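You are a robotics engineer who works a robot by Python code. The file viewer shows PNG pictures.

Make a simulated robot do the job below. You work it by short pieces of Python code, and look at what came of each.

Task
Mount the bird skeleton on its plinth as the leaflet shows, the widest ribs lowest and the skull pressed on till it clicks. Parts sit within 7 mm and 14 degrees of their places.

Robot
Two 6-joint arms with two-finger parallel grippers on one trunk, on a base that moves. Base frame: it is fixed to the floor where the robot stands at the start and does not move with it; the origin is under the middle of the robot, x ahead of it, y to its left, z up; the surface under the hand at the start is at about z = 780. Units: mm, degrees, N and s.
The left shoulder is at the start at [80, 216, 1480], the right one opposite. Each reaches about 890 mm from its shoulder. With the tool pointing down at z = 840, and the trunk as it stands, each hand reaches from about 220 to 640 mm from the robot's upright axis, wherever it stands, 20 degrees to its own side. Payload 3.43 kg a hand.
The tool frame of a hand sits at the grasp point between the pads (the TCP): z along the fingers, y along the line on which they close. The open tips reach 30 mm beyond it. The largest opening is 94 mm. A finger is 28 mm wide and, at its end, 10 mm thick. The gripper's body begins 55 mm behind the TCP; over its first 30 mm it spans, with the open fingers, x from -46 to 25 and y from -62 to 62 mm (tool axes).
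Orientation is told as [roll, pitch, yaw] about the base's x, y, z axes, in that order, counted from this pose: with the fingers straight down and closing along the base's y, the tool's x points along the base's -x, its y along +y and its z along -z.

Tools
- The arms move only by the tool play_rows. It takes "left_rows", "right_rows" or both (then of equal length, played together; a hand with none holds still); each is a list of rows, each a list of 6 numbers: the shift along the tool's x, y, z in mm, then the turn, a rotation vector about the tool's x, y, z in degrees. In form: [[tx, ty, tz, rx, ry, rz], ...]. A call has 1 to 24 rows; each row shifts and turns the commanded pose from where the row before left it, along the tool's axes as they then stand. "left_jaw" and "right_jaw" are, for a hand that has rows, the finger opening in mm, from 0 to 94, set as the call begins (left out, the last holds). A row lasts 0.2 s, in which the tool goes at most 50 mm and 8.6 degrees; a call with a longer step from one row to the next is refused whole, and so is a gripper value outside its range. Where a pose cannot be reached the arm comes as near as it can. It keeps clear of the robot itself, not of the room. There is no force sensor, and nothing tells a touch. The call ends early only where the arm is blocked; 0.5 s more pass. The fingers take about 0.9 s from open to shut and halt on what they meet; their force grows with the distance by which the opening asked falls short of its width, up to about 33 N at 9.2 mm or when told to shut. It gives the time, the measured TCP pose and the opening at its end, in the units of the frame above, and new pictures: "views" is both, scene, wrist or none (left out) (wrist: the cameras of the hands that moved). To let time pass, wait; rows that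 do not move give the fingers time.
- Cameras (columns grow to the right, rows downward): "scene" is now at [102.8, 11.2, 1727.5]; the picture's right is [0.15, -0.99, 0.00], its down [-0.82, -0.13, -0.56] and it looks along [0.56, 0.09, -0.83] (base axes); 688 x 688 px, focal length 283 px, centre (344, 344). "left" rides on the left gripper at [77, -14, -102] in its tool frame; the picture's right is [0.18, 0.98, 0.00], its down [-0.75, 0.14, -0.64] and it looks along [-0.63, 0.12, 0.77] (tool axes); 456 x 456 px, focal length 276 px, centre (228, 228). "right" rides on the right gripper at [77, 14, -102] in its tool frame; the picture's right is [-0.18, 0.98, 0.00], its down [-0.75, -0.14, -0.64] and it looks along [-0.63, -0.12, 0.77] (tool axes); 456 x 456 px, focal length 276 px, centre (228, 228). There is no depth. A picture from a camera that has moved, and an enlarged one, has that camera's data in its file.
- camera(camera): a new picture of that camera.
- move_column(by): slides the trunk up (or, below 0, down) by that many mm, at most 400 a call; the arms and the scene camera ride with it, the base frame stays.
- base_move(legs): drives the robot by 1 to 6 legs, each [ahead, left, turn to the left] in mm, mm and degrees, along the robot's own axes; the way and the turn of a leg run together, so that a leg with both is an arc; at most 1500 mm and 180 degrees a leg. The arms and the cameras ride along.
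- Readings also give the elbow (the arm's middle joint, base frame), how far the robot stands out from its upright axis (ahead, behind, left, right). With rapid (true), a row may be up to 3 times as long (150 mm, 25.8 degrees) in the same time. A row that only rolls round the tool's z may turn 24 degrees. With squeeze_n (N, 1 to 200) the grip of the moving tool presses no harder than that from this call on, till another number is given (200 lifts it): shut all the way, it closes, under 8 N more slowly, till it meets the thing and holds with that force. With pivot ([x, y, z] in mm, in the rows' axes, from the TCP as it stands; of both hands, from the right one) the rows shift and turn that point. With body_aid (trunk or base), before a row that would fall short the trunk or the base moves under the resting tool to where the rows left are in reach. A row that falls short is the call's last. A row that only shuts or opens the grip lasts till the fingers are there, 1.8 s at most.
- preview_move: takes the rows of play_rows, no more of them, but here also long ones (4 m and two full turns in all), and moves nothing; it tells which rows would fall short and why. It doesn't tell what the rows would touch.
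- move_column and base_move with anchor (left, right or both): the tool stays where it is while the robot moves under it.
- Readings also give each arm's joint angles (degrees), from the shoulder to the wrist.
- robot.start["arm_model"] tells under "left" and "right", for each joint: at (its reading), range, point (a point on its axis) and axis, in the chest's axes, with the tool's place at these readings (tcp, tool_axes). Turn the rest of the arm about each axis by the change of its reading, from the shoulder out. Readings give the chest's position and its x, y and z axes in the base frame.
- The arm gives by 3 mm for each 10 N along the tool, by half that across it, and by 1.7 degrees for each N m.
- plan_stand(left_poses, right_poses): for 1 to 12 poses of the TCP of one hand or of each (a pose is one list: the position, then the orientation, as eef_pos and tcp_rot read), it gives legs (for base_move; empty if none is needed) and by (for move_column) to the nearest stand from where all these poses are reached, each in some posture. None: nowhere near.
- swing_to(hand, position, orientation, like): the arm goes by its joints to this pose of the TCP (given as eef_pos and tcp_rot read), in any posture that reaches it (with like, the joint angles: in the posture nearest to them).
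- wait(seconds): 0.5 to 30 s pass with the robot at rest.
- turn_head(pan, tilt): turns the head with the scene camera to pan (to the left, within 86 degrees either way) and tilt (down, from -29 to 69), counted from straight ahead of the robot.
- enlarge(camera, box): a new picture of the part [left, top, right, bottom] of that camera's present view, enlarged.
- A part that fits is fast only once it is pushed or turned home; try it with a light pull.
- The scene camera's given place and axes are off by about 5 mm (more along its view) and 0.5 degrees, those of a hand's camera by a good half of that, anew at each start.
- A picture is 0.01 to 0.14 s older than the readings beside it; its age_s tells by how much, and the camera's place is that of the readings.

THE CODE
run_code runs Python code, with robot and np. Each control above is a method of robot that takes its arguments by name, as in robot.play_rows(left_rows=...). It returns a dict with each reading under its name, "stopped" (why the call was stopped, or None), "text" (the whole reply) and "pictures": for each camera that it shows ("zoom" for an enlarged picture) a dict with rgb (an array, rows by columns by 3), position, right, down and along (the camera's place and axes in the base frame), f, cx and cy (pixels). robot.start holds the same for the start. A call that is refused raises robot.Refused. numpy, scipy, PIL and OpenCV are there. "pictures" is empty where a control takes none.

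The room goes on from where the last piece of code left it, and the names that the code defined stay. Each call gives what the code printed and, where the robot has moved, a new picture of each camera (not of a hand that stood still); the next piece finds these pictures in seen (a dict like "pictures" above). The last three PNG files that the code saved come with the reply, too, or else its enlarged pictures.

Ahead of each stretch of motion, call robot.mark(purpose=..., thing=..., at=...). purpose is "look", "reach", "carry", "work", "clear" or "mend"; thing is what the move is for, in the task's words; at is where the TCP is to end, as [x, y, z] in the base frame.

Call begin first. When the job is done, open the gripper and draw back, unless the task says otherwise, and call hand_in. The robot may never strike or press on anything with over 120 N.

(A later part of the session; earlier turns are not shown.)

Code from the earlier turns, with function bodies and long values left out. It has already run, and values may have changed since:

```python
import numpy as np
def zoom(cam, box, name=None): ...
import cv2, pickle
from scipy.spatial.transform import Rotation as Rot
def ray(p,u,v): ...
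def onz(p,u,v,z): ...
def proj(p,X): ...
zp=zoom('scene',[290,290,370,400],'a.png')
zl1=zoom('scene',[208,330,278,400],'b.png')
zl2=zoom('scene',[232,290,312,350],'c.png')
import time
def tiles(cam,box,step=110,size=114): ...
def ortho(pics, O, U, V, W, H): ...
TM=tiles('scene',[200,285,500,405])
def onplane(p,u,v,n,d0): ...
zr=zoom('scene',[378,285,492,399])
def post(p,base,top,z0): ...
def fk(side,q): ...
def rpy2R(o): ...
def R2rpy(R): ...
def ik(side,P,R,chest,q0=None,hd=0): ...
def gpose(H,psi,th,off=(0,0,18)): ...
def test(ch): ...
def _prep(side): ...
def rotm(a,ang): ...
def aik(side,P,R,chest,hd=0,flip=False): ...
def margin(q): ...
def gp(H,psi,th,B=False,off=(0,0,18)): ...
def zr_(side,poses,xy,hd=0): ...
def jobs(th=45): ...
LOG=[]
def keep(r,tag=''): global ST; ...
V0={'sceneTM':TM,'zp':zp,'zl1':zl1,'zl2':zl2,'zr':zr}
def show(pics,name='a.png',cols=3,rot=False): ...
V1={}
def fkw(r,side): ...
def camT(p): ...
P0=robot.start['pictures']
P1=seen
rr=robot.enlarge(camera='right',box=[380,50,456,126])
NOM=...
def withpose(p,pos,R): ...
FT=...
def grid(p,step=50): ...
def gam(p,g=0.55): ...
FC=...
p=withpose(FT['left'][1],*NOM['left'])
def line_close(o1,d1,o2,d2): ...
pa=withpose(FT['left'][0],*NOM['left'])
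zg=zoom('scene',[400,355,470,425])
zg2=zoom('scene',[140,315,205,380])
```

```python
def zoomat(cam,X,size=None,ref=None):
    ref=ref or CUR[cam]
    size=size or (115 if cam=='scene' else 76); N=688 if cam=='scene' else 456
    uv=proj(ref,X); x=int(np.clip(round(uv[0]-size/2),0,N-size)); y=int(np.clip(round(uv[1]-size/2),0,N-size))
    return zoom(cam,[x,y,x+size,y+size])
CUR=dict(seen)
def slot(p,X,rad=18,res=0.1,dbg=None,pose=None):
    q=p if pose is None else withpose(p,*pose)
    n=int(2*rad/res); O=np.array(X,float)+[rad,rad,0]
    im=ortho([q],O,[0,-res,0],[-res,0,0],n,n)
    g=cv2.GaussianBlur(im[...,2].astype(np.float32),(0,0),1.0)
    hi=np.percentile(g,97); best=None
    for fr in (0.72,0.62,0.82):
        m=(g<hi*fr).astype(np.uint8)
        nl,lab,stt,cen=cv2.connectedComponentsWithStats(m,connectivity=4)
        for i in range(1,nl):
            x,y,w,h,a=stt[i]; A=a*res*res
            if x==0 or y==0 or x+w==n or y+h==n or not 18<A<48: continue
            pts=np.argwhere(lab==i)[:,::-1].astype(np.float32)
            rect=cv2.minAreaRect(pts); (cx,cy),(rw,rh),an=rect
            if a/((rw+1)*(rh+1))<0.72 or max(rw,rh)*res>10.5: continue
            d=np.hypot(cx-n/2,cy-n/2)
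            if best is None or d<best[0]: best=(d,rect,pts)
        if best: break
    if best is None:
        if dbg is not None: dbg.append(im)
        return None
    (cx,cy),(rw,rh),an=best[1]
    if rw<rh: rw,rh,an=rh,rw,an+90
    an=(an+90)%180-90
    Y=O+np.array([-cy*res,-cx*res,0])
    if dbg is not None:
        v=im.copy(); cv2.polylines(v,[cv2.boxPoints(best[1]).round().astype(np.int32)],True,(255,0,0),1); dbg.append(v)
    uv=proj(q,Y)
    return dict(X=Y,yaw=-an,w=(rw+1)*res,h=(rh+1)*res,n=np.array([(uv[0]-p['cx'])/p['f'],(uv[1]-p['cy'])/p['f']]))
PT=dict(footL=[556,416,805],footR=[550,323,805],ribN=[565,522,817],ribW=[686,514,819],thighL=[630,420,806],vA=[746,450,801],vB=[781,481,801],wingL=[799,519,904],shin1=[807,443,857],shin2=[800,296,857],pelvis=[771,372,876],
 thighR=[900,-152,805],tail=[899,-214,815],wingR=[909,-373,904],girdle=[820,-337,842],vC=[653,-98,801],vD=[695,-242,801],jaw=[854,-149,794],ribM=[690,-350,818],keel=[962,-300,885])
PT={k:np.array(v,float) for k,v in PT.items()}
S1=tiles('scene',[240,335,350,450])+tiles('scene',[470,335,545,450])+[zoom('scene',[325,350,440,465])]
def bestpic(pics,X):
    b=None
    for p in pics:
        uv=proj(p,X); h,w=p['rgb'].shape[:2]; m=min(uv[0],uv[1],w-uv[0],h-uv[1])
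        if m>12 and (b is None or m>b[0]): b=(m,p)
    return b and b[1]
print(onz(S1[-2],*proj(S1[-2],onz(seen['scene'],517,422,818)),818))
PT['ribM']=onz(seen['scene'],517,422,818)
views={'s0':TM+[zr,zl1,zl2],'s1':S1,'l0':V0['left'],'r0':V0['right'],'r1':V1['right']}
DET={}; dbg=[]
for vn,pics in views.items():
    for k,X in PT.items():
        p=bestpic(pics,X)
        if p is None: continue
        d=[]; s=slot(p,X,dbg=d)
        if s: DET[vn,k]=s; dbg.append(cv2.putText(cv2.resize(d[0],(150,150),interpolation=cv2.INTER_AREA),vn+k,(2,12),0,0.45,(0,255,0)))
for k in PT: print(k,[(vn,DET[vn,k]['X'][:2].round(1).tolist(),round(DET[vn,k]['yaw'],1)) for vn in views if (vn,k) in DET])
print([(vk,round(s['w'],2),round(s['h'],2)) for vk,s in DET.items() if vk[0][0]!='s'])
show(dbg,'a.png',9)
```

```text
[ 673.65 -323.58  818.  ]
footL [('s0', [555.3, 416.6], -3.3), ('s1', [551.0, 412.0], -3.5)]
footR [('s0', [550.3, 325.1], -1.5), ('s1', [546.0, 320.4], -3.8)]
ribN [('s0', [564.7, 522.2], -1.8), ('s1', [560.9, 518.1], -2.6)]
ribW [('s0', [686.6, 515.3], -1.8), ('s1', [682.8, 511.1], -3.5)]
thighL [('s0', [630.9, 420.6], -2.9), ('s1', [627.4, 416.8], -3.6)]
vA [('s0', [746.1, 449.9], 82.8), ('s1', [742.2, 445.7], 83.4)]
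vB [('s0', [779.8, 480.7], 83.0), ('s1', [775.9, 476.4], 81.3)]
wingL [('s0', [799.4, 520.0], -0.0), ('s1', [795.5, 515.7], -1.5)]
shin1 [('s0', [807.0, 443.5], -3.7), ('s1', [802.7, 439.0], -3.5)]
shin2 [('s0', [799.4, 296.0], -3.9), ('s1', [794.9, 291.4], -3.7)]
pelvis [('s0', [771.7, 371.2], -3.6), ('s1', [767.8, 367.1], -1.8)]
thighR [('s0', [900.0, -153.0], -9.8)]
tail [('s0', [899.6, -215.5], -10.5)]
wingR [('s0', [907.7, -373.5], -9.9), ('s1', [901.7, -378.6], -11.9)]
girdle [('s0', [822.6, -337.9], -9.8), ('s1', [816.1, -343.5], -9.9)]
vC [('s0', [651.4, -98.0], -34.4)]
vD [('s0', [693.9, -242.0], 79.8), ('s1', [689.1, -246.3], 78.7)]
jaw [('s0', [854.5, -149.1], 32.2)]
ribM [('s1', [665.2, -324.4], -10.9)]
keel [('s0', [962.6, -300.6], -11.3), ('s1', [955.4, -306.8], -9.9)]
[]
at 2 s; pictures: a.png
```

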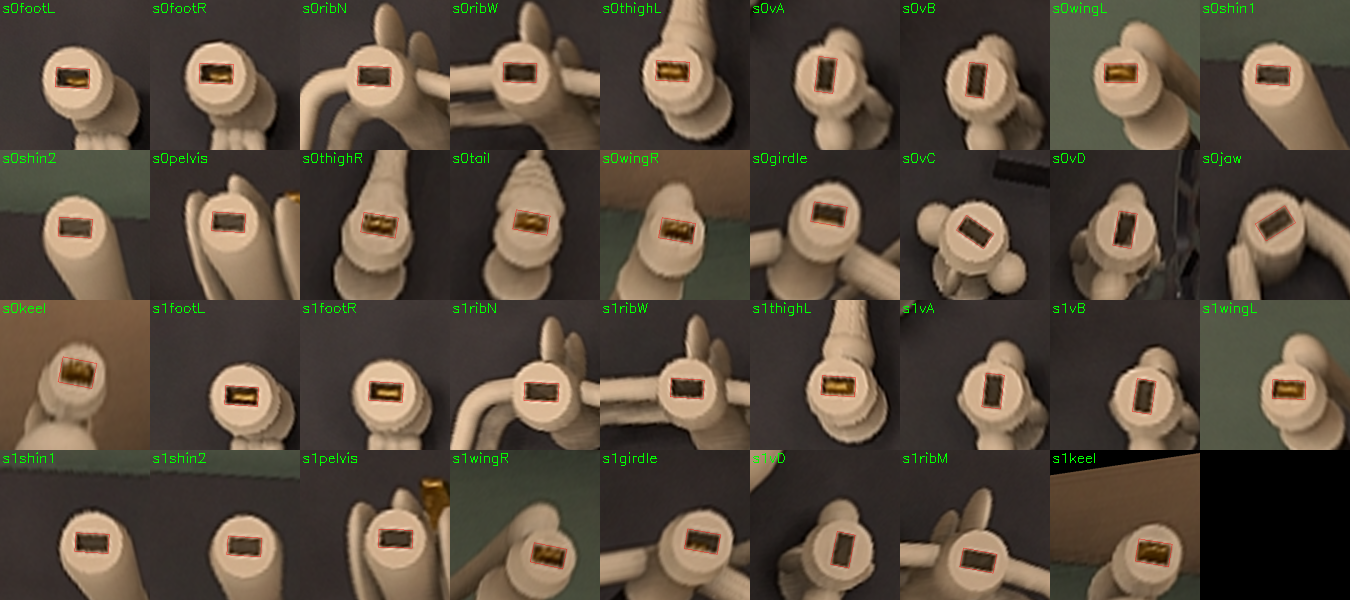

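```python
dbg=[]
for vn in ('l0','r0','r1'):
    for k,X in PT.items():
        p=bestpic(views[vn],X)
        if p is None: continue
        d=[]; s=slot(p,X,rad=28,dbg=d)
        dbg.append(cv2.putText(cv2.resize(d[0],(200,200),interpolation=cv2.INTER_AREA),vn+k,(2,12),0,0.45,(0,255,0)))
        if s: DET[vn,k]=s; print(vn,k,s)
show(dbg,'a.png',7)
```

```text
l0 footL {'X': array([538.825, 409.715, 805.   ]), 'yaw': -3.6913859844207764, 'w': 7.9095703125000005, 'h': 4.410393524169922, 'n': array([-0.612, -0.234])}
r0 vC {'X': array([636.917, -86.558, 801.   ]), 'yaw': -34.69515609741211, 'w': 7.727412414550781, 'h': 4.2046356201171875, 'n': array([0.298, 0.028])}
r0 vD {'X': array([ 677.453, -229.457,  801.   ]), 'yaw': 78.23171138763428, 'w': 7.585121154785156, 'h': 4.121977996826172, 'n': array([-0.025,  0.138])}
r0 ribM {'X': array([ 654.415, -306.776,  818.   ]), 'yaw': -10.459908485412598, 'w': 7.777945709228516, 'h': 4.339133453369141, 'n': array([-0.212,  0.154])}
r1 thighR {'X': array([ 878.16, -145.97,  805.  ]), 'yaw': -10.30484676361084, 'w': 7.783130645751953, 'h': 4.572136688232422, 'n': array([-0.21 ,  0.197])}
r1 girdle {'X': array([ 800.582, -331.885,  842.   ]), 'yaw': -10.784297943115234, 'w': 7.916607666015626, 'h': 4.455034255981445, 'n': array([-0.713,  0.204])}
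r1 vC {'X': array([633.29 , -90.874, 801.   ]), 'yaw': -34.50851821899414, 'w': 7.732688140869141, 'h': 4.1944580078125, 'n': array([-0.289, -0.327])}
r1 vD {'X': array([ 674.092, -233.169,  801.   ]), 'yaw': 78.17851161956787, 'w': 7.825617980957031, 'h': 4.240512084960938, 'n': array([-0.627, -0.143])}
r1 jaw {'X': array([ 832.945, -141.559,  794.   ]), 'yaw': 32.2756462097168, 'w': 7.918547058105469, 'h': 4.385293579101563, 'n': array([-0.229,  0.113])}
at 2 s; pictures: a.png
```

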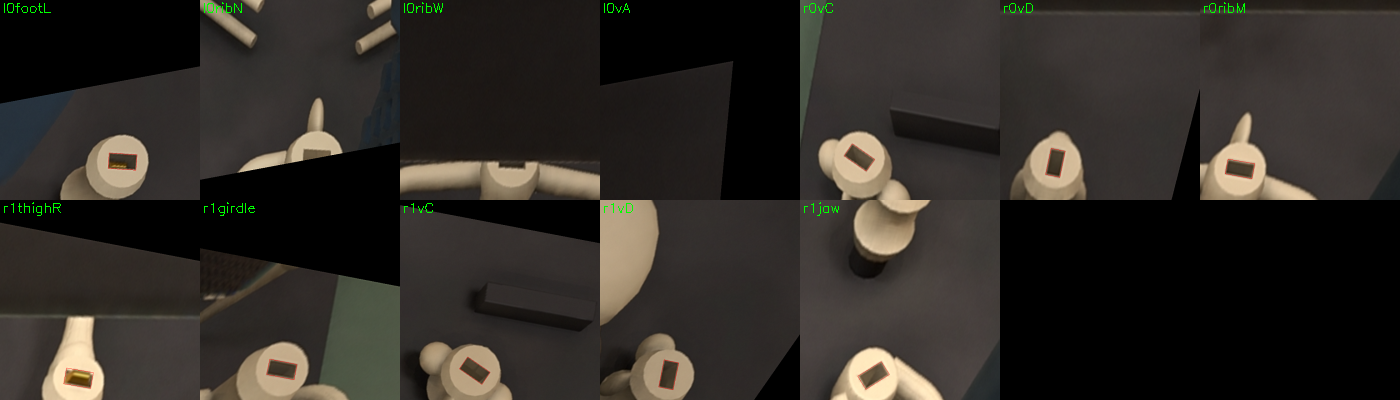

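```python
CROPS=[]
def crops(items,name='a.png',cols=5,S=260,g=0.8):
    # items: (label,pic,(u,v),halfwidth)
    global CROPS
    CROPS=[]; ims=[]
    for i,(lab,p,uv,hw) in enumerate(items):
        k=S/(2*hw); M=np.array([[1/k,0,uv[0]-hw+0.5/k-0.5],[0,1/k,uv[1]-hw+0.5/k-0.5]])
        im=cv2.warpAffine(np.ascontiguousarray(p['rgb']),M,(S,S),flags=cv2.INTER_CUBIC|cv2.WARP_INVERSE_MAP)
        im=gam(im,g); c=S//2
        for a,b in (((c,0),(c,12)),((c,S-12),(c,S)),((0,c),(12,c)),((S-12,c),(S,c))): cv2.line(im,a,b,(0,255,255),1)
        im[c-1:c+1,c-1:c+1]=(0,255,255)
        cv2.putText(im,f'{i}:{lab}',(2,12),0,0.45,(0,255,0)); ims.append(im); CROPS.append((p,np.array(uv,float),hw,S,cols))
    show(ims,name,cols)
def cpick(x,y):
    S,cols=CROPS[0][3],min(CROPS[0][4],len(CROPS)); i=int(y//S)*cols+int(x//S); p,uv,hw,S,_=CROPS[i]
    u=uv+(np.array([x%S,y%S])+0.5-S/2)*2*hw/S
    return np.array([(u[0]-p['cx'])/p['f'],(u[1]-p['cy'])/p['f']])
def npx(p,u,v): return np.array([(u+.5-p['cx'])/p['f'],(v+.5-p['cy'])/p['f']])
sp1=S1[-1]
it=[('s0 main',zp,(310,60),14),('s0 L',zp,(267,384),14),('s0 R',zp,(359,406),14),('s0 collar',zp,(339,366),14),('s0 foot',zp,(343,435),18)]
for n_,X in (('main',[641,146,1134]),('L',[604,175.5,910]),('R',[597.5,123,910]),('collar',[640,144.5,878]),('foot',[640,144.5,805])): it.append(('s1 '+n_,sp1,proj(sp1,X),22))
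crops(it)
```

```text
at 2 s; pictures: a.png
```

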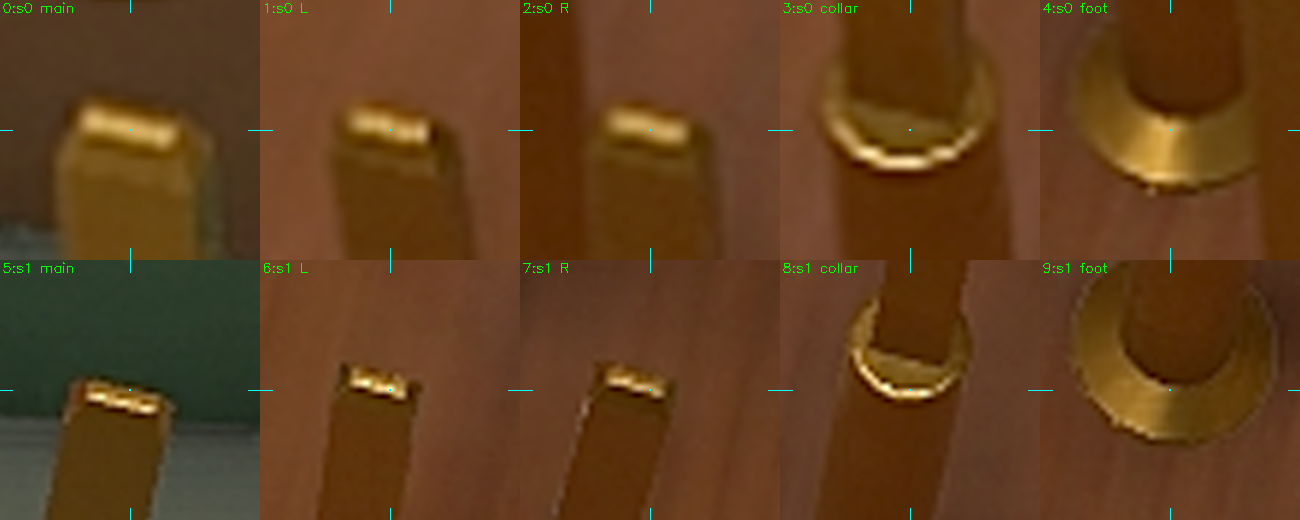

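```python
from scipy.sparse import lil_matrix
VIEWS={}; OBS={}
def addview(name,cam,pic,r):
    pos,R=camT(pic); v=dict(cam=cam,pos=pos,R=R)
    if cam!='scene': v['tp']=np.array(r[cam+'_eef_pos'],float); v['tR']=rpy2R(r[cam+'_tcp_rot'])
    VIEWS[name]=v
for nm,cam,P,r in (('s0','scene',P0,LOG[0][1]),('l0','left',P0,LOG[0][1]),('r0','right',P0,LOG[0][1]),('s1','scene',P1,LOG[1][1]),('r1','right',P1,LOG[1][1]),('l1','left',P1,LOG[1][1])): addview(nm,cam,P[cam],r)
for (vn,k),s in DET.items(): OBS[vn,k]=s['n']
for vn,k,xy in (('s0','main',(129,128)),('s0','legL',(389,126)),('s0','legR',(648,126)),('s0','collar',(909,100)),('s0','mfoot',(1178,100)),('s1','main',(122,401)),('s1','legL',(378,385)),('s1','legR',(636,384)),('s1','collar',(910,342)),('s1','mfoot',(1176,346))): OBS[vn,k]=cpick(*xy)
OBS['r1','legR']=npx(V1['right'][0],409,277); OBS['r1','legR0']=npx(V1['right'][0],48.5,139.5); OBS['r1','legL0']=npx(V1['right'][0],393.5,113); OBS['r1','collar']=npx(V1['right'][1],187,238)
PT.update(main=np.array([628.,150,1140]),legL=np.array([592.,180,915]),legR=np.array([586.,128,915]),collar=np.array([628.,150,880]),mfoot=np.array([628.,150,808]),legL0=np.array([592.,180,808]),legR0=np.array([586.,128,808]))
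# linear constraints: (a,b,axis,value,sigma): a[axis]-b[axis]=value
CON=[]
for a,b in (('main','collar'),('mfoot','collar'),('legL','legL0'),('legR','legR0')): CON+=[(a,b,0,0,.1),(a,b,1,0,.1)]
for a,b in (('legL','legR'),('legL0','legR0'),('footL','footR'),('shin1','shin2'),('vA','vB'),('vA','vC'),('vA','vD'),('ribN','ribW'),('ribN','ribM'),('thighL','thighR'),('wingL','wingR')): CON.append((a,b,2,0,.1))
CON.append(('mfoot','legL0',2,0,.5))
FOBS=[]
for s in ('left','right'):
    for k,sg in ((0,-1),(1,1)):
        for j,sx in ((0,1),(1,-1)): FOBS.append((s,sx,sg,npx(FT[s][k],*FC[s][k][j])))
CAL={c:np.zeros(6) for c in ('scene','left','right')}; DN={c:np.zeros(3) for c in ('left','right')}; FP=np.array([13.5,47.5,29.7])
def rv(v): return Rot.from_rotvec(np.radians(v)).as_matrix()
def lg(R): return Rot.from_matrix(R).as_rotvec(degrees=True)
def handeye(c,cal=None,dn=None):
    cal=CAL[c] if cal is None else cal; dn=DN[c] if dn is None else dn
    p,R=NOM[c]; return p+dn+R@cal[:3], R@rv(cal[3:])
def est(name):
    v=VIEWS[name]; d=v.get('d',np.zeros(6))
    if 'd' not in v: d=CAL[v['cam']]
    return v['pos']+v['R']@d[:3], v['R']@rv(d[3:])
def BA(verbose=True,names=None):
    global FP
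    vs=list(names or VIEWS); ob=[(k,n) for k,n in OBS.items() if k[0] in vs]
    pts=sorted({k[1] for k,_ in ob}); pi={k:i for i,k in enumerate(pts)}; vi={k:i for i,k in enumerate(vs)}
    cams=['scene','left','right']; nv=len(vs); o_v=27; o_p=o_v+6*nv
    x0=np.r_[np.concatenate([CAL[c] for c in cams]),DN['left'],DN['right'],FP,np.concatenate([VIEWS[v].get('d',CAL[VIEWS[v]['cam']]) for v in vs]),np.concatenate([PT[k] for k in pts])]
    ci=np.array([cams.index(VIEWS[v]['cam']) for v in vs]); Vp=np.array([VIEWS[v]['pos'] for v in vs]); VR=np.array([VIEWS[v]['R'] for v in vs])
    hv=np.where(ci>0)[0]; Tp=np.array([VIEWS[vs[i]]['tp'] for i in hv]); TR=np.array([VIEWS[vs[i]]['tR'] for i in hv])
    oi=np.array([vi[k[0]] for k,_ in ob]); oj=np.array([pi[k[1]] for k,_ in ob]); on=np.array([n[:2] for _,n in ob]); osg=np.array([(n[2] if len(n)>2 else 0.7) for _,n in ob])
    con=[c for c in CON if c[0] in pi and c[1] in pi]; P00=x0[o_p:].copy()
    ca=np.array([pi[c[0]]*3+c[2] for c in con]); cb=np.array([pi[c[1]]*3+c[2] for c in con]); cv=np.array([c[3] for c in con]); cs=np.array([c[4] for c in con])
    def f(x,parts=False):
        cal=x[:18].reshape(3,6); dn=x[18:24].reshape(2,3); fp=x[24:27]; D=x[o_v:o_p].reshape(-1,6); X=x[o_p:].reshape(-1,3)
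        Cp=Vp+np.einsum('nij,nj->ni',VR,D[:,:3]); CR=VR@rv(D[:,3:])
        r1=(D-cal[ci])/np.array([.55,.55,.55,.085,.085,.085])
        he=[handeye(c,cal[i+1],dn[i]) for i,c in enumerate(('left','right'))]
        hp=np.array([he[i-1][0] for i in ci[hv]]); hR=np.array([he[i-1][1] for i in ci[hv]])
        tR=CR[hv]@hR.transpose(0,2,1); tp=Cp[hv]-np.einsum('nij,nj->ni',tR,hp)
        r2=np.c_[(tp-Tp)/.55,lg(tR@TR.transpose(0,2,1))/.09]
        Y=np.einsum('nji,nj->ni',CR[oi],X[oj]-Cp[oi]); r3=(Y[:,:2]/Y[:,2:]-on)*1660/osg[:,None]
        r4=[]
        for s,sx,sg,n in FOBS:
            p,R=he[0 if s=='left' else 1]; y=R.T@(fp*[sx,sg,1]-p); r4.append((y[:2]/y[2]-n)*1660/2.5)
        r5=np.r_[cal[0]/[5,5,12,.5,.5,.5],cal[1]/[3,3,6,.3,.3,.3],cal[2]/[3,3,6,.3,.3,.3],dn.ravel()/.35,(fp-[13.6,47.5,29.7])/[.5,.6,.5]]
        xp=x[o_p:]; r6=(xp[ca]-xp[cb]-cv)/cs; r7=(xp-P00)/40
        if parts: return r1,r2,r3,np.array(r4),r5,r6
        return np.concatenate([r1.ravel(),r2.ravel(),r3.ravel(),np.ravel(r4),r5,r6,r7])
    x=x0.copy()
    for itn in range(6):
        r=f(x); Jm=np.array([(f(x+1e-4*e)-r)/1e-4 for e in np.eye(len(x))]).T
        dx=np.linalg.solve(Jm.T@Jm,-Jm.T@r); x+=dx
        if np.abs(dx).max()<0.01: break
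    cov=np.linalg.inv(Jm.T@Jm); sd=np.sqrt(np.diag(cov))
    for i,c in enumerate(cams): CAL[c]=x[6*i:6*i+6].copy()
    DN['left']=x[18:21].copy(); DN['right']=x[21:24].copy(); FP=x[24:27].copy()
    for i,v in enumerate(vs): VIEWS[v]['d']=x[o_v+6*i:o_v+6*i+6].copy()
    for k,i in pi.items(): PT[k]=x[o_p+3*i:o_p+3*i+3].copy()
    global BAINFO
    BAINFO=dict(cov=cov,pi=pi,vi=vi,o_v=o_v,o_p=o_p,sd=sd)
    rs=f(x,True)
    print('rms',[round(float(np.sqrt(np.mean(np.square(a)))),2) for a in rs],'bad',[(ob[i][0],rs[2][i].round(1).tolist()) for i in np.where(np.abs(rs[2]).max(1)>2.5)[0]])
    if verbose:
        for i,c in enumerate(cams): print(c,CAL[c].round(2),'+-',sd[6*i:6*i+6].round(2))
        print('fp',FP,'he',handeye('left')[0],handeye('right')[0])
        for k,i in pi.items(): print(k,PT[k].round(1),sd[o_p+3*i:o_p+3*i+3].round(1),end=' | ')
np.set_printoptions(precision=2, suppress=True, linewidth=200)
BA()
show([np.zeros((8,8,3),np.uint8)])
```

```text
rms [0.54, 0.61, 0.3, 0.28, 0.6, 0.18] bad []
scene [-0.19  4.59  8.58 -0.61 -0.25  0.43] +- [1.34 1.94 2.35 0.13 0.1  0.1 ]
left [-0.76  1.14  0.93 -0.1  -0.04 -0.21] +- [0.77 0.78 1.65 0.22 0.24 0.12]
right [-1.76 -1.52 -1.12  0.24 -0.13 -0.07] +- [0.46 0.54 1.68 0.08 0.12 0.08]
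fp [13.51 47.46 29.66] he [  75.34  -14.52 -101.93] [  79.36   13.21 -101.79]
collar [629.  149.7 878.6] [1.1 0.7 1.7] | footL [536.8 412.3 812.5] [1.3 0.9 2.1] | footR [531.4 322.6 812.5] [1.3 0.8 2.1] | girdle [ 789.4 -324.1  849.2] [1.5 1.1 1.8] | jaw [ 825.3 -141.9  797.2] [2.1 1.1 2.4] | keel [ 922.9 -287.5  892.4] [2.5 1.5 2.8] | legL [590.8 180.8 909.2] [1.  0.7 1.7] | legL0 [590.7 180.8 804.4] [1.  0.7 1.9] | legR [584.4 129.5 909.2] [1.  0.6 1.7] | legR0 [584.4 129.5 804.4] [1.  0.6 1.9] | main [ 629.   149.7 1128.4] [1.1 0.7 1.8] | mfoot [629.  149.7 804.2] [1.1 0.7 1.9] | pelvis [750.9 367.5 877.1] [2.1 1.3 3. ] | ribM [ 644.4 -307.1  823.6] [1.4 1.  1.9] | ribN [547.3 516.3 823.6] [1.4 1.4 1.9] | ribW [667.  509.2 823.6] [1.4 1.4 1.9] | shin1 [784.2 437.5 860.3] [2.  1.5 2.6] | shin2 [775.5 292.9 860.3] [1.9 1.1 2.6] | tail [ 883.1 -210.9  800.7] [25.5  7.3 30. ] | thighL [613.  417.6 808.9] [1.4 1.2 2.2] | thighR [ 868.8 -145.7  808.9] [2.  1.  2.2] | vA [724.6 444.8 805.4] [1.4 1.3 1.7] | vB [757.6 474.8 805.4] [1.5 1.3 1.7] | vC [628.3 -91.6 805.4] [1.1 0.6 1.7] | vD [ 668.5 -231.9  805.4] [1.2 0.8 1.7] | wingL [778.5 512.8 905.9] [1.9 1.7 2.3] | wingR [ 874.6 -360.2  905.9] [2.1 1.5 2.3] |
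at 2 s; pictures: a.png
```

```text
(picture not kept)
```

```python
from scipy.spatial.transform import Slerp
PT['tail']=np.array([868.,-207,819])
def tcp_est(name):
    p,R=est(name); hp,hR=handeye(VIEWS[name]['cam']); tR=R@hR.T; return p-tR@hp,tR
CMD={'left':tcp_est('l1'),'right':tcp_est('r1')}; JAW={'left':94.,'right':94.}
Z=np.array([0,0,1.])
def Rz(a): return rotm(Z,np.radians(a))
def ori(psi,th): return rpy2R([0,-th,psi])
def dense(wps,blend=30):
    Ps=[np.array(w[0],float) for w in wps]; Rs=[w[1] for w in wps]; K=5.0
    L=[max(1e-6,np.hypot(np.linalg.norm(Ps[i+1]-Ps[i]),K*np.linalg.norm(lg(Rs[i].T@Rs[i+1])))) for i in range(len(Ps)-1)]
    def seg(i,t): return Ps[i]+(Ps[i+1]-Ps[i])*t, Rs[i]@rv(lg(Rs[i].T@Rs[i+1])*t)
    def mix(a,b,t): return a[0]+(b[0]-a[0])*t, a[1]@rv(lg(a[1].T@b[1])*t)
    bl=[0]+[min(wps[i][2] if len(wps[i])>2 else blend,L[i-1]*(.5 if i>1 else .95),L[i]*(.5 if i<len(L)-1 else .95)) for i in range(1,len(L))]+[0]
    out=[]
    for i in range(len(L)):
        t0=bl[i]/L[i]; t1=1-bl[i+1]/L[i]
        for t in np.linspace(t0,t1,max(2,int(L[i]*(t1-t0)/4))): out.append(seg(i,t))
        if i<len(L)-1 and bl[i+1]>0:
            a=seg(i,t1); c=(Ps[i+1],Rs[i+1]); b=seg(i+1,bl[i+1]/L[i+1])
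            for t in np.linspace(0,1,12)[1:-1]: out.append(mix(mix(a,c,t),mix(c,b,t),t))
    s=np.r_[0,np.cumsum([max(1e-9,np.linalg.norm(out[i+1][0]-out[i][0]),5.5*np.linalg.norm(lg(out[i][1].T@out[i+1][1]))) for i in range(len(out)-1)])]
    return out,s
def ease(n,a=0.28):
    t=(np.arange(400)+.5)/400; v=np.minimum(1,np.minimum(t/a,(1-t)/a)); v=0.15+0.85*np.sin(v*np.pi/2)**2; c=np.r_[0,np.cumsum(v)]; c/=c[-1]
    return np.interp(np.arange(1,n+1)/n,np.linspace(0,1,401),c)
def nrows(S,v):
    for n in range(1,25):
        if np.diff(np.r_[0,ease(n)]).max()*S<=v: return n
    return 24
def sample(out,s,n):
    res=[]; e=ease(n)
    if np.diff(np.r_[0,e]).max()*s[-1]>46.5: e=ease(n,0.1)
    for q in e*s[-1]:
        i=min(len(s)-2,np.searchsorted(s,q,side='right')-1); t=np.clip((q-s[i])/(s[i+1]-s[i]),0,1); a,b=out[i],out[i+1]
        res.append((a[0]+(b[0]-a[0])*t,a[1]@rv(lg(a[1].T@b[1])*t)))
    return res
def torows(start,poses):
    rows=[]; P,R=start
    for Q,S in poses: rows.append([float(round(v,4)) for v in np.r_[R.T@(Q-P),lg(R.T@S)]]); P,R=Q,S
    return rows
def vline(x,y,z0,z1,r): return [[x,y,z,r] for z in np.arange(z1,z0-1,-5.)]
def lpts(a,b,r): 
    a=np.array(a,float);b=np.array(b,float); n=max(2,int(np.linalg.norm(b-a)/5)+1); return [[*(a+(b-a)*t),r] for t in np.linspace(0,1,n)]
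def poly(ps,r): return sum([lpts(ps[i],ps[i+1],r) for i in range(len(ps)-1)],[])
def ribshape(w):
    o=[[0,0,z,8] for z in (-4,-14,-24)]+[[13,0,-6,5],[13,0,-20,5]]
    for z in (-7,-21):
        for sg in (1,-1): o+=poly([[0,sg*8,z],[-1,sg*w*.6,z-1],[-14,sg*w*.95,z-3],[-34,sg*w,z-5],[-55,sg*w*.72,z-8],[-67,sg*w*.35,z-8]],2.5)
    return o
def wingshape(sg): return vline(0,0,-12,-3,7.5)+poly([[13,0,-8],[42,sg*5,-82],[-18,sg*13,-45],[-8,sg*15,-115]],5)
SHAPE=dict(footL=vline(0,0,-14,-4,8)+lpts([-8,0,-15],[-57,0,-15],3)+lpts([-8,3,-15],[-54,20,-15],3)+lpts([-8,-3,-15],[-54,-20,-15],3),shin1=vline(0,0,-64,-4,8),thighL=vline(0,0,-14,-4,8)+lpts([10,0,-8],[45,0,-7],5.5),
 ribW=ribshape(46),ribM=ribshape(36),ribN=ribshape(27),vA=[[0,0,-9,10],[0,11,-9,4.5],[0,-11,-9,4.5]],pelvis=vline(0,0,-46,-4,8)+vline(7,6,-42,-8,8)+vline(7,-6,-42,-8,8)+lpts([-5,12,-40],[-3,12,-83],2)+lpts([-5,-12,-40],[-3,-12,-83],2)+vline(33,0,-55,-34,5),
 tail=vline(0,0,-11,-3,7)+lpts([12,0,-6],[44,0,-22],5),wingL=wingshape(1),wingR=wingshape(-1),keel=vline(0,0,-11,-3,7)+vline(-13,0,-95,-3,6)+vline(-13,12,-70,-25,5)+vline(-13,-12,-70,-25,5)+vline(-33,0,-50,-15,6),
 girdle=vline(0,0,-18,-4,8)+sum([poly([[0,sg*8,-14],[-10,sg*45,-17],[-75,sg*5,-25]],4)+poly([[-10,sg*45,-17],[15,sg*35,-18],[22,sg*28,-58]],3)+vline(-15,sg*60,-22,0,5) for sg in (1,-1)],[])+vline(-81,0,-28,-8,5),
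 jaw=[[0,0,-5,7.5]]+poly([[0,8,-5],[-12,15,-5],[-50,9,-4],[-95,0,3]],3)+poly([[0,-8,-5],[-12,-15,-5],[-50,-9,-4],[-95,0,3]],3),skull=[[-2,0,-16,17],[-28,0,-20,12],[0,0,-36,7]]+lpts([-40,0,-25],[-97,0,-35],5))
for a,b in (('footR','footL'),('shin2','shin1'),('thighR','thighL'),('vB','vA'),('vC','vA'),('vD','vA')): SHAPE[a]=SHAPE[b]
SHAPE={k:np.array(v,float) for k,v in SHAPE.items()}
YAW={k:-3.5 for k in ('footL','footR','ribN','ribW','thighL','wingL','shin1','shin2','pelvis')}; YAW.update({k:-10.4 for k in ('thighR','tail','wingR','girdle','ribM','keel','skull')}); YAW.update(vA=83,vB=82.5,vC=-34.5,vD=78.3,jaw=32.3)
PT['skull']=np.array([693.,-195,838]); PY=-7.1
WHERE={k:(PT[k].copy(),YAW[k]) for k in SHAPE}
FIX={'main':vline(*PT['main'][:2],805,1126,4),'legL':vline(*PT['legL'][:2],805,907,4),'legR':vline(*PT['legR'][:2],805,907,4),'pegs':vline(629,356,787,808,4)+vline(626,294,787,808,4)+vline(709,-124,787,808,4)+vline(786,-133,787,808,4)+vline(777,-195,787,808,4)}
for k in SHAPE:
    if k[0]!='v' and k!='jaw': FIX['post_'+k]=vline(PT[k][0],PT[k][1],787,{'wingL':904,'wingR':904,'keel':890,'girdle':845,'pelvis':845,'tail':817}.get(k,809),4)
FIX={k:np.array(v,float) for k,v in FIX.items()}
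HELD={'left':None,'right':None}
def obstacles(skip=()):
    A=[];N=[]
    for k,v in FIX.items():
        if k not in skip: A.append(v);N+=[k]*len(v)
    for k,(P,y) in WHERE.items():
        if k in skip: continue
        v=SHAPE[k].copy(); v[:,:3]=v[:,:3]@Rz(y).T+P; A.append(v);N+=[k]*len(v)
    return np.vstack(A),N
def boxes(side,o):
    h=o/2; sy=-14 if side=='left' else 14
    return [('tipA',[-14,h,5],[14,h+10,30]),('tipB',[-14,-h-10,5],[14,-h,30]),('fingA',[-15,h-2,-55],[15,h+16,5]),('fingB',[-15,-h-16,-55],[15,-h+2,5]),('body',[-28,-62,-105],[26,62,-55]),('box',[-46,-32,-105],[-25,32,-55]),('cam',[60,sy-24,-135],[102,sy+24,-90]),('stalk',[25,sy-10,-120],[60,sy+10,-95])]
def segd(X,a,b):
    d=b-a; t=np.clip((X-a)@d/(d@d),0,1); return np.linalg.norm(X-a-t[:,None]*d,axis=1)
def clearance(side,P,R,q,o,chest,A,N):
    best={}; Y=(A[:,:3]-P)@R
    def upd(nm,d):
        i=np.argmin(d); best[nm]=(d[i],N[i])
    for nm,lo,hi in boxes(side,o):
        upd(nm,np.linalg.norm(np.maximum(0,np.maximum(np.array(lo)-Y,Y-np.array(hi))),axis=1)-A[:,3])
        C=np.array([[a,b,c] for a in (lo[0],hi[0]) for b in (lo[1],hi[1]) for c in (lo[2],hi[2])])@R.T+P
        L_=(C-PT['main'])@Rz(PY); on=(L_[:,0]>-128)&(L_[:,0]<68)&(np.abs(L_[:,1])<88)
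        d=(C[:,2]-np.where(on,PT['legL0'][2],787)).min()
        if d<best[nm][0]: best[nm]=(d,'bench')
    upd('wrist',segd(A[:,:3],P-R[:,2]*140,P-R[:,2]*205)-A[:,3]-48)
    if q is not None:
        pts=fk(side,q)[2]+chest; upd('forearm',segd(A[:,:3],pts[4],pts[5])-A[:,3]-45); upd('elbow',segd(A[:,:3],pts[3],pts[4])-A[:,3]-60)
    if HELD[side]:
        k,hp,hR=HELD[side]; v=SHAPE[k]; W=(v[:,:3]@hR.T+hp)@R.T+P
        D=np.linalg.norm(W[:,None]-A[None,:,:3],axis=2)-v[:,3:4]-A[None,:,3]; upd('held',D.min(0))
    return best
def check(side,out,o,skip=(),chest=None,lim=8):
    chest=np.array(ST['chest position'] if chest is None else chest,float); A,N=obstacles(skip); worst={}; mm=(99,None)
    for i in list(range(0,len(out),2))+[len(out)-1]:
        P,R=out[i]; q=aik(side,P,R,chest); m=margin(q)
        if m<mm[0]: mm=(m,None if q is None else q.round(0),round(i/len(out),2))
        for nm,(d,w) in clearance(side,P,R,q,o,chest,A,N).items():
            if nm not in worst or d<worst[nm][0]: worst[nm]=(round(float(d),1),w,round(i/len(out),2))
    print(side,'joint margin',round(mm[0],1),mm[1:] if mm[0]<6 else '',{k:v for k,v in worst.items() if v[0]<lim})
    return mm[0]
NV=[1]
def go(left=None,right=None,lj=None,rj=None,v=42,n=None,sq=None,skip=(),dry=False,blend=30,hold=0,tag=''):
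    pl={s:dense([CMD[s]]+list(w),blend) for s,w in (('left',left),('right',right)) if w}
    jw={'left':lj,'right':rj}
    for s in pl:
        m=check(s,pl[s][0],JAW[s] if jw[s] is None else jw[s],skip)
        if m<0 and not dry: raise Exception('out of reach')
    n=n or max(nrows(pl[s][1][-1],v) for s in pl); kw={}
    for s in pl:
        kw[s+'_rows']=torows(CMD[s],sample(*pl[s],n))+[[0.]*6]*hold
        if jw[s] is not None: kw[s+'_jaw']=jw[s]
    if dry: print('rows',n,{s:(round(pl[s][1][-1]),np.abs(np.array(kw[s+'_rows'])).max(0).round(1)) for s in pl}); return
    if sq: kw['squeeze_n']=sq
    r=keep(robot.play_rows(**kw),tag)
    for s in pl:
        CMD[s]=pl[s][0][-1]
        if jw[s] is not None: JAW[s]=jw[s]
        print(s,'t',r['time'],'read-cmd',np.array(r[s+'_eef_pos'])-CMD[s][0],lg(rpy2R(r[s+'_tcp_rot'])@CMD[s][1].T),'open',r[s+'_opening'],'chest',r['chest position'])
    if r['stopped']: print('STOPPED',r['stopped'],r['text'])
    return r
CV={}
def look(*cams):
    NV[0]+=1
    for c in cams:
        CUR[c]=robot.camera(camera=c)['pictures'][c]; nm=c[0]+str(NV[0]); addview(nm,c,CUR[c],ST); CV[c]=nm
def zat(cam,X,size=None,pose=None):
    pose=pose or est(CV[cam]); return withpose(zoomat(cam,X,size,withpose(CUR[cam],*pose)),*pose)
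def corner_pose(Cw,psi,th):
    R=ori(psi,th); return np.array(Cw,float)-R@np.array([13.5,0,29.7]),R
up=lambda g,d:(g[0]+Z*d,g[1])
g=corner_pose(PT['footL']-Z*16.5,-3.5,45); print(g[0])
wait_r=(np.array([514.,-34,950]),ori(73,45))
go(left=[(g[0]+[10,70,110],ori(-3.5,38)),up(g,45)],right=[wait_r],lj=36,dry=True,blend=80)
```

```text
[525.41 413.02 826.52]
left joint margin 11.7  {}
right joint margin 1.9 (array([  -7.,    1.,    0.,  112.,    0., -113.,    7.]), 0.0) {}
rows 15 {'left': (399, array([14.2, 33.1, 12.7,  0.1,  4.3,  0.4])), 'right': (462, array([9.9, 4.5, 3.7, 2.5, 3.4, 6. ]))}
at 2 s; pictures: none, as the robot has not moved
```

```python
robot.mark(purpose='reach',thing='foot',at=g[0].round(1).tolist())
r=go(left=[(g[0]+[10,70,110],ori(-3.5,38)),up(g,45)],right=[wait_r],lj=36,blend=80)
look('left','right','scene')
def obs_slots(cam,keys,rad=14,dbg=None,sg=0.7):
    for k in keys:
        uv=proj(withpose(CUR[cam],*est(CV[cam])),PT[k]); N=688 if cam=='scene' else 456
        if not(8<uv[0]<N-8 and 8<uv[1]<N-8): continue
        p=zat(cam,PT[k]); d=[]; s=slot(p,PT[k],rad=rad,dbg=d)
        if dbg is not None: dbg.append(cv2.putText(cv2.resize(d[0],(150,150),interpolation=cv2.INTER_AREA),CV[cam]+k,(2,12),0,0.45,(0,255,0)))
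        if s: OBS[CV[cam],k]=np.r_[s['n'],sg]; DET[CV[cam],k]=s; print(CV[cam],k,(s['X']-PT[k])[:2],'yaw %.1f %.2fx%.2f'%(s['yaw'],s['w'],s['h']))
dbg=[]
obs_slots('left',['footL','footR','ribN','ribW','thighL','vA','vB'],dbg=dbg)
obs_slots('scene',['footR','ribW','thighL','vA','vB','shin1','shin2','pelvis','wingL','thighR','tail','wingR','girdle','keel','jaw'],dbg=dbg)
show(dbg,'a.png',9)
pz=zat('left',PT['footL']-Z*9); show([pz,zat('right',PT['legR']),zat('right',PT['legL0'])],'b.png',rot=True)
```

```text
left joint margin 11.7  {}
right joint margin 1.9 (array([  -7.,    1.,    0.,  112.,    0., -113.,    7.]), 0.0) {}
left t 4.7 read-cmd [ 33.19 149.98  80.28] [ 0.47 17.5   0.99] open 36.4 chest [182.4, 181.4, 1479.4]
right t 4.7 read-cmd [36.  16.8 20.4] [-10.35  13.97 -25.46] open 93.8 chest [182.4, 181.4, 1479.4]
l2 ribW [-1.02  2.75] yaw -2.7 7.66x4.36
l2 thighL [0.04 1.9 ] yaw -3.2 7.71x4.07
l2 vA [-1.07  3.1 ] yaw 83.2 7.60x4.18
l2 vB [-1.47  3.17] yaw 83.2 7.59x4.14
s2 footR [0.56 1.03] yaw -3.4 7.99x4.58
s2 ribW [0.34 0.88] yaw -3.5 7.93x4.62
s2 thighL [0.41 0.96] yaw -3.6 8.06x4.49
s2 vA [0.22 0.92] yaw 83.5 8.07x4.42
s2 vB [0.16 0.93] yaw 82.1 8.03x4.61
s2 shin1 [0.18 0.82] yaw -3.2 8.13x4.62
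s2 shin2 [0.24 1.11] yaw -3.2 7.99x4.57
s2 pelvis [0.24 0.93] yaw -2.7 8.08x4.52
s2 wingL [0.1 1. ] yaw -0.0 7.90x4.50
s2 thighR [0.35 1.4 ] yaw -9.7 8.08x4.61
s2 tail [0.05 1.9 ] yaw -9.9 8.03x4.62
s2 wingR [0.61 1.6 ] yaw -11.9 7.76x4.60
s2 girdle [0.61 1.35] yaw -10.8 7.83x4.92
s2 keel [0.45 1.66] yaw -8.5 8.05x5.22
s2 jaw [0.63 1.29] yaw 32.2 8.18x4.65
at 5 s; pictures: scene, right, left, a.png, b.png
```

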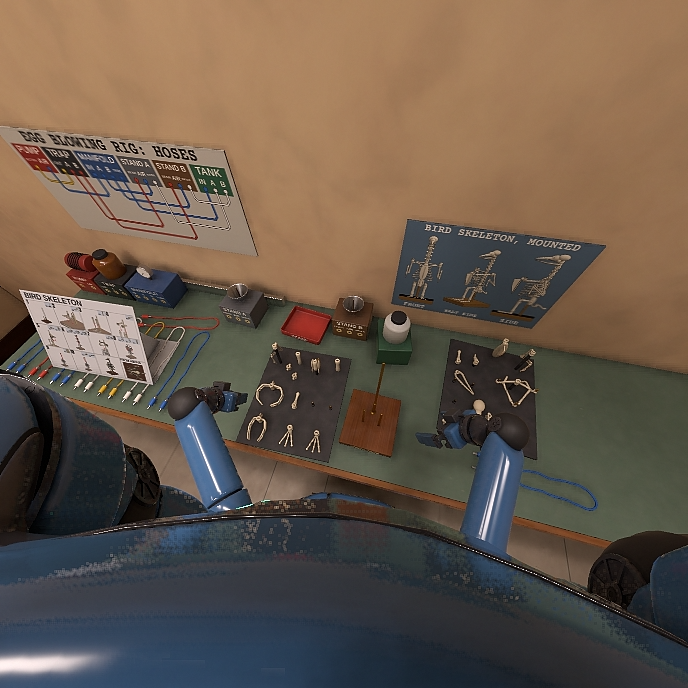

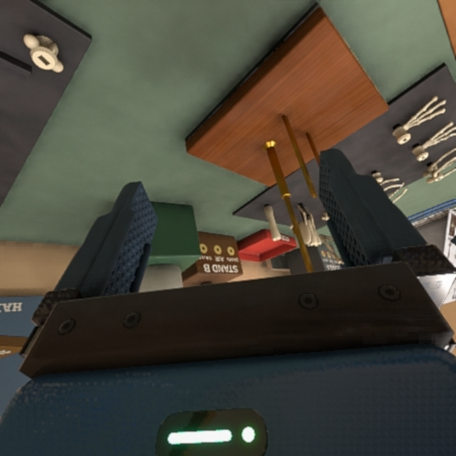

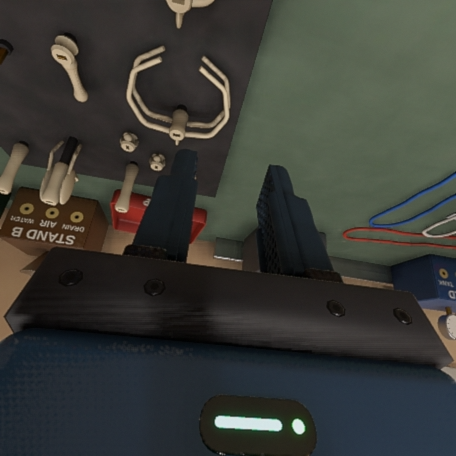

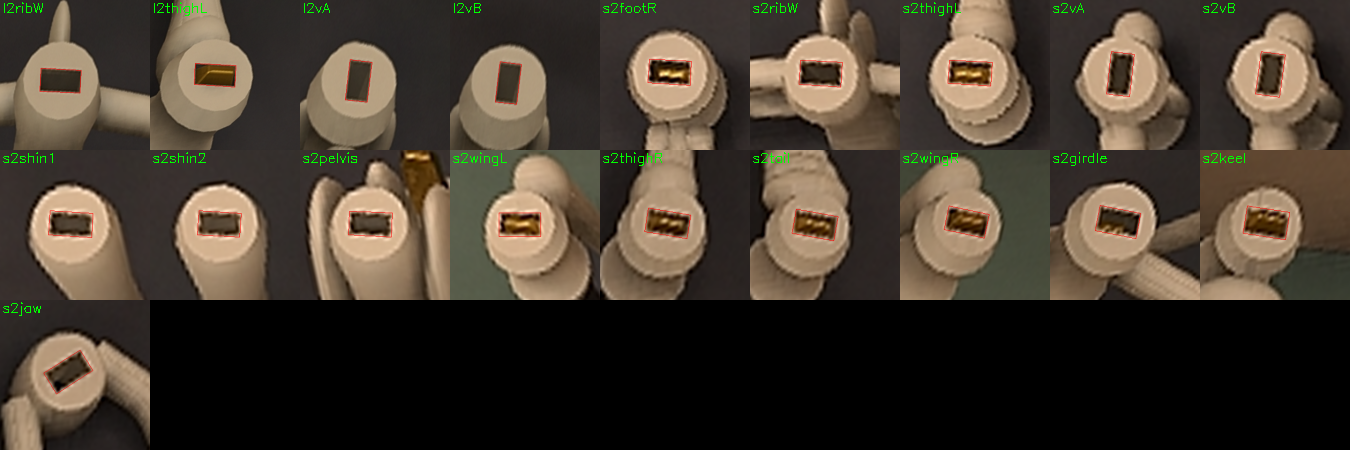

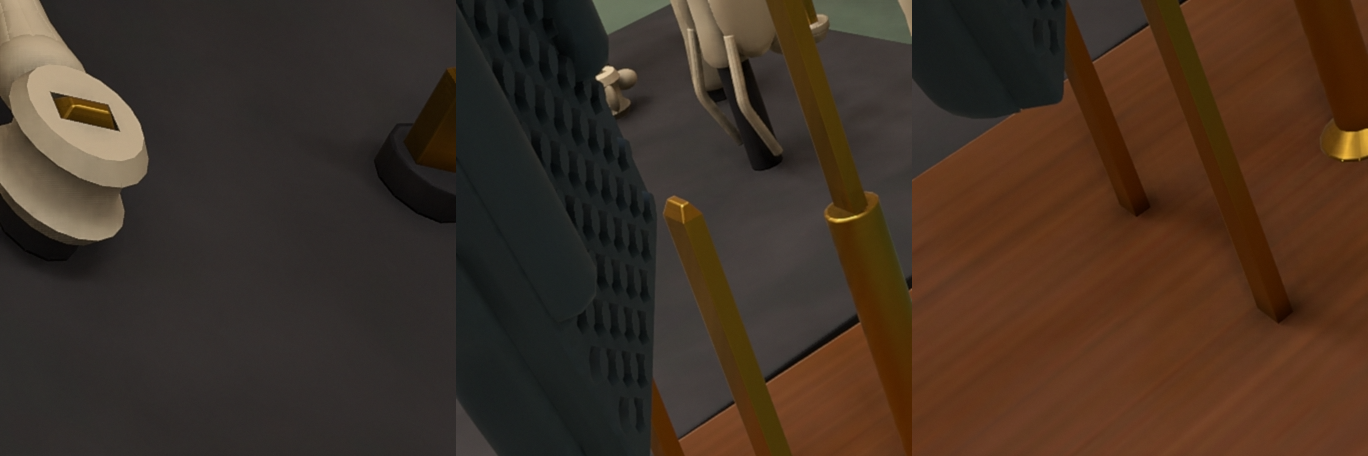

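```python
print(r['text']); print(LOG[-1][1].keys())
for s in ('left','right'): print(s,aik(s,np.array(r[s+'_eef_pos']),rpy2R(r[s+'_tcp_rot']),r['chest position']))
```

```text
time: 4.7
left_eef_pos: [558.6, 563.0, 951.8]
left_tcp_rot: [-0.5, -27.5, -2.2]
left_opening: 36.4
left_joint angles: [40.8, -14.5, 0.0, 113.9, 19.2, -79.4, -43.2]
left_elbow: [220.9, 361.7, 1118.3]
left hand out of reach, approached as far as the arm can: row 9 (row 9: the arm would meet the robot's body; short by 27.0 mm and 3.0 degrees)
right_eef_pos: [550.0, -17.2, 970.4]
right_tcp_rot: [7.8, -28.9, 42.6]
right_opening: 93.8
right_joint angles: [16.1, -17.5, 0.0, 118.7, 28.6, -92.4, -57.3]
right_elbow: [192.3, -14.5, 1123.4]
left joints allow a turn about the tool's z of: [120.0, -210.0]
right joints allow a turn about the tool's z of: [230.0, -110.0]
trunk travel left (down, up): [-811.0, 29.0]
robot x, y, heading: [183.6, 180.0, -0.2]
stands out: [426.0, 389.0, 443.0, 360.0]
chest position: [182.4, 181.4, 1479.4]
chest axes: [[1.0, -0.0028, -0.0004], [0.0028, 1.0, -0.0003], [0.0004, 0.0003, 1.0]]
head pan, tilt: [8.7, 55.8]
dict_keys(['stopped', 'time', 'left_eef_pos', 'left_tcp_rot', 'left_opening', 'left_joint angles', 'left_elbow', 'left hand out of reach, approached as far as the arm can', 'right_eef_pos', 'right_tcp_rot', 'right_opening', 'right_joint angles', 'right_elbow', "left joints allow a turn about the tool's z of", "right joints allow a turn about the tool's z of", 'trunk travel left (down, up)', 'robot x, y, heading', 'stands out', 'chest position', 'chest axes', 'head pan, tilt'])
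left [ 40.33 -14.43   0.   113.62  18.92 -79.15 -42.93]
right [ 16.56 -17.58   0.   118.77  28.75 -92.39 -57.69]
at 5 s; pictures: none, as the robot has not moved
```

```python
OBS['r2','legR']=None; del OBS['r2','legR']
obs_slots('right',['vC','footR','footL'])
BA(False)
CMD={'left':tcp_est('l2'),'right':tcp_est('r2')}
def preview(side,poses):
    r=robot.preview_move(**{side+'_rows':torows(CMD[side],poses)}); return r['text']
t0=time.time()
print(preview('left',[up(g,45)])); print(time.time()-t0)
print(preview('left',[g]))
print(preview('left',[(np.array([540.,480,920]),ori(-3.5,35)),up(g,45),g]))
print(preview('right',[wait_r]))
show([np.zeros((8,8,3),np.uint8)])
```

```text
r2 vC [4.03 4.45] yaw -34.7 7.70x4.17
r2 footR [2.99 9.35] yaw -3.2 7.82x4.24
rms [0.75, 0.82, 0.33, 0.36, 0.72, 0.29] bad []
left hand would fall short: row 1 (row 1: the arm would meet the robot's body; short by 174.0 mm and 17.0 degrees; another posture of the arm reaches the last pose; with body_aid the robot looks for a place from which the rows are in reach)
0.23505568504333496
left hand would fall short: row 1 (row 1: the arm would meet the robot's body; short by 199.0 mm and 17.0 degrees; another posture of the arm reaches the last pose; with body_aid the robot looks for a place from which the rows are in reach)
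left hand would fall short: row 1, 2, 3 (row 1: the arm would meet the robot's body; short by 91.0 mm and 8.0 degrees; another posture of the arm reaches the last pose; with body_aid the robot looks for a place from which the rows are in reach)
every row is in reach
at 5 s; pictures: scene, a.png
```

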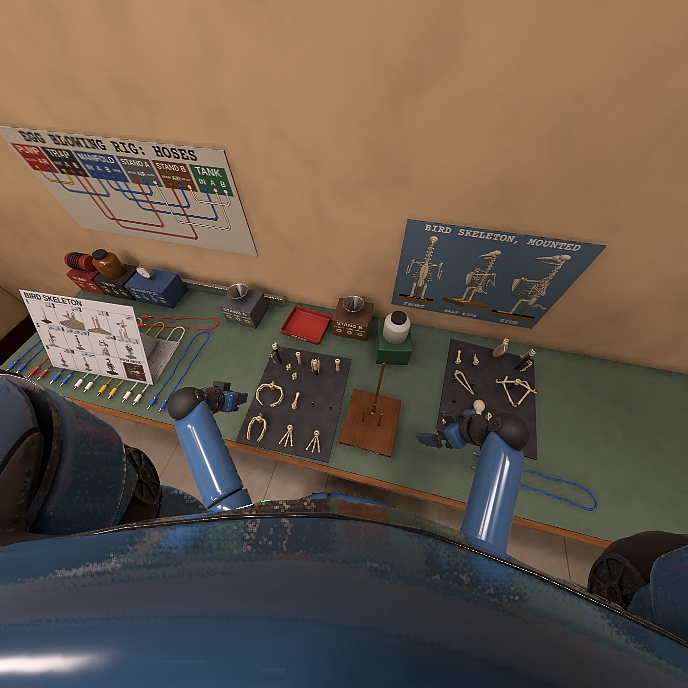

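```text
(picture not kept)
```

```python
import re
def qpose(side,q):
    p,R,_=fk(side,q); return p+np.array(ST['chest position']),R
def probe(side,j1,fa=85):
    js=list(np.arange(5,-62,-4.))
    poses=[qpose(side,[LOG[-1][1][side+'_joint angles'][0],10,0,90,0,-70,0]),qpose(side,[j1/2+10,10,0,90,0,-70,0])]+[qpose(side,[j1,j,0,min(140,fa-j),0,-50,0]) for j in js]
    t=preview(side,poses); m=re.search(r'row (\d+)',t)
    return (js[int(m.group(1))-3] if int(m.group(1))>2 else 'early',t[t.find('(')+1:][:45]) if m else None
for j1 in (-70,-50,-35,-20,-10,0,10,20,30,40,55):
    print(j1,probe('left',j1),probe('right',j1))
```

```text
-70 (np.float64(5.0), "row 3: the arm would meet the robot's body; s") (np.float64(5.0), "row 3: the arm would meet the robot's body; s")
-50 None (np.float64(-59.0), "row 19: the arm would meet the robot's body; ")
-35 None None
-20 None None
-10 None None
0 None None
10 None (np.float64(-59.0), "row 19: the arm would meet the robot's body; ")
20 (np.float64(-27.0), "row 11: the arm would meet the robot's body; ") (np.float64(-27.0), "row 11: the arm would meet the robot's body; ")
30 (np.float64(-19.0), "row 9: the arm would meet the robot's body; s") (np.float64(-19.0), "row 9: the arm would meet the robot's body; s")
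40 (np.float64(-15.0), "row 8: the arm would meet the robot's body; s") (np.float64(-19.0), "row 9: the arm would meet the robot's body; s")
55 (np.float64(-15.0), "row 8: the arm would meet the robot's body; s") (np.float64(-15.0), "row 8: the arm would meet the robot's body; s")
at 5 s; pictures: scene
```

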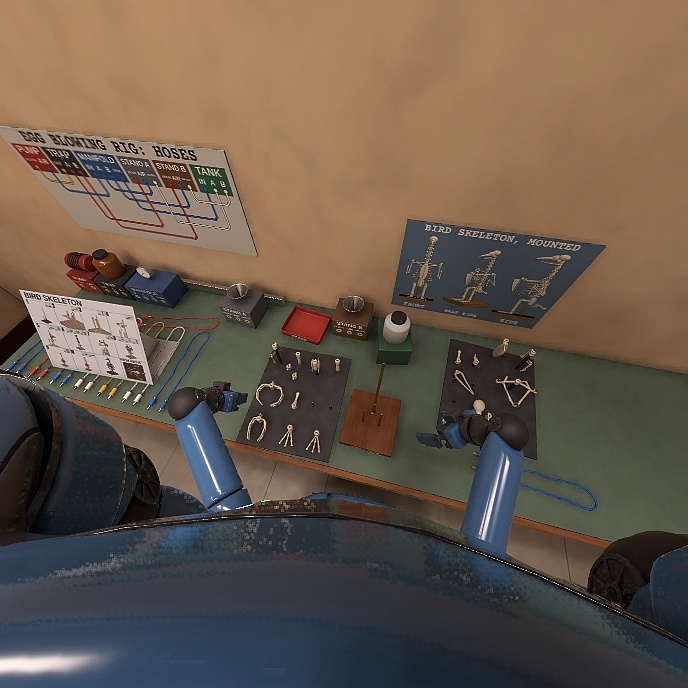

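```python
def probe2(side,j1,js,fa=65):
    poses=[qpose(side,[LOG[-1][1][side+'_joint angles'][0],10,0,90,0,-70,0]),qpose(side,[j1/2+10,10,0,90,0,-70,0])]+[qpose(side,[j1,j,0,min(140,fa-j),0,-40,0]) for j in js]
    t=preview(side,poses); m=re.search(r'row (\d+)',t)
    return (float(js[int(m.group(1))-3]) if int(m.group(1))>2 else 'early') if m else None
print([(j1,probe2('left',j1,np.arange(-10,-52,-2.))) for j1 in (10,12,14,16,18,22,26,35,45,70)])
print([(j1,probe2('left',j1,np.arange(50,-30,-4.),90),probe2('right',j1,np.arange(50,-30,-4.),90)) for j1 in (-52,-56,-60,-65,-75)])
g=corner_pose(PT['footL']-Z*16.5,-3.5,45)
for d in (45,30,0): print(aik('left',*up(g,d),ST['chest position']))
```

```text
[(10, None), (12, -44.0), (14, -38.0), (16, -32.0), (18, -30.0), (22, -24.0), (26, -20.0), (35, -16.0), (45, -14.0), (70, -14.0)]
[(-52, 22.0, None), (-56, 50.0, 50.0), (-60, 50.0, 50.0), (-65, 50.0, 50.0), (-75, 50.0, 50.0)]
[ 12.35 -33.56   0.   104.86  23.14 -29.43 -31.77]
[ 12.35 -32.51   0.   101.41  24.95 -27.25 -33.82]
[ 12.35 -30.13   0.    94.16  29.73 -22.92 -39.1 ]
at 5 s; pictures: scene
```

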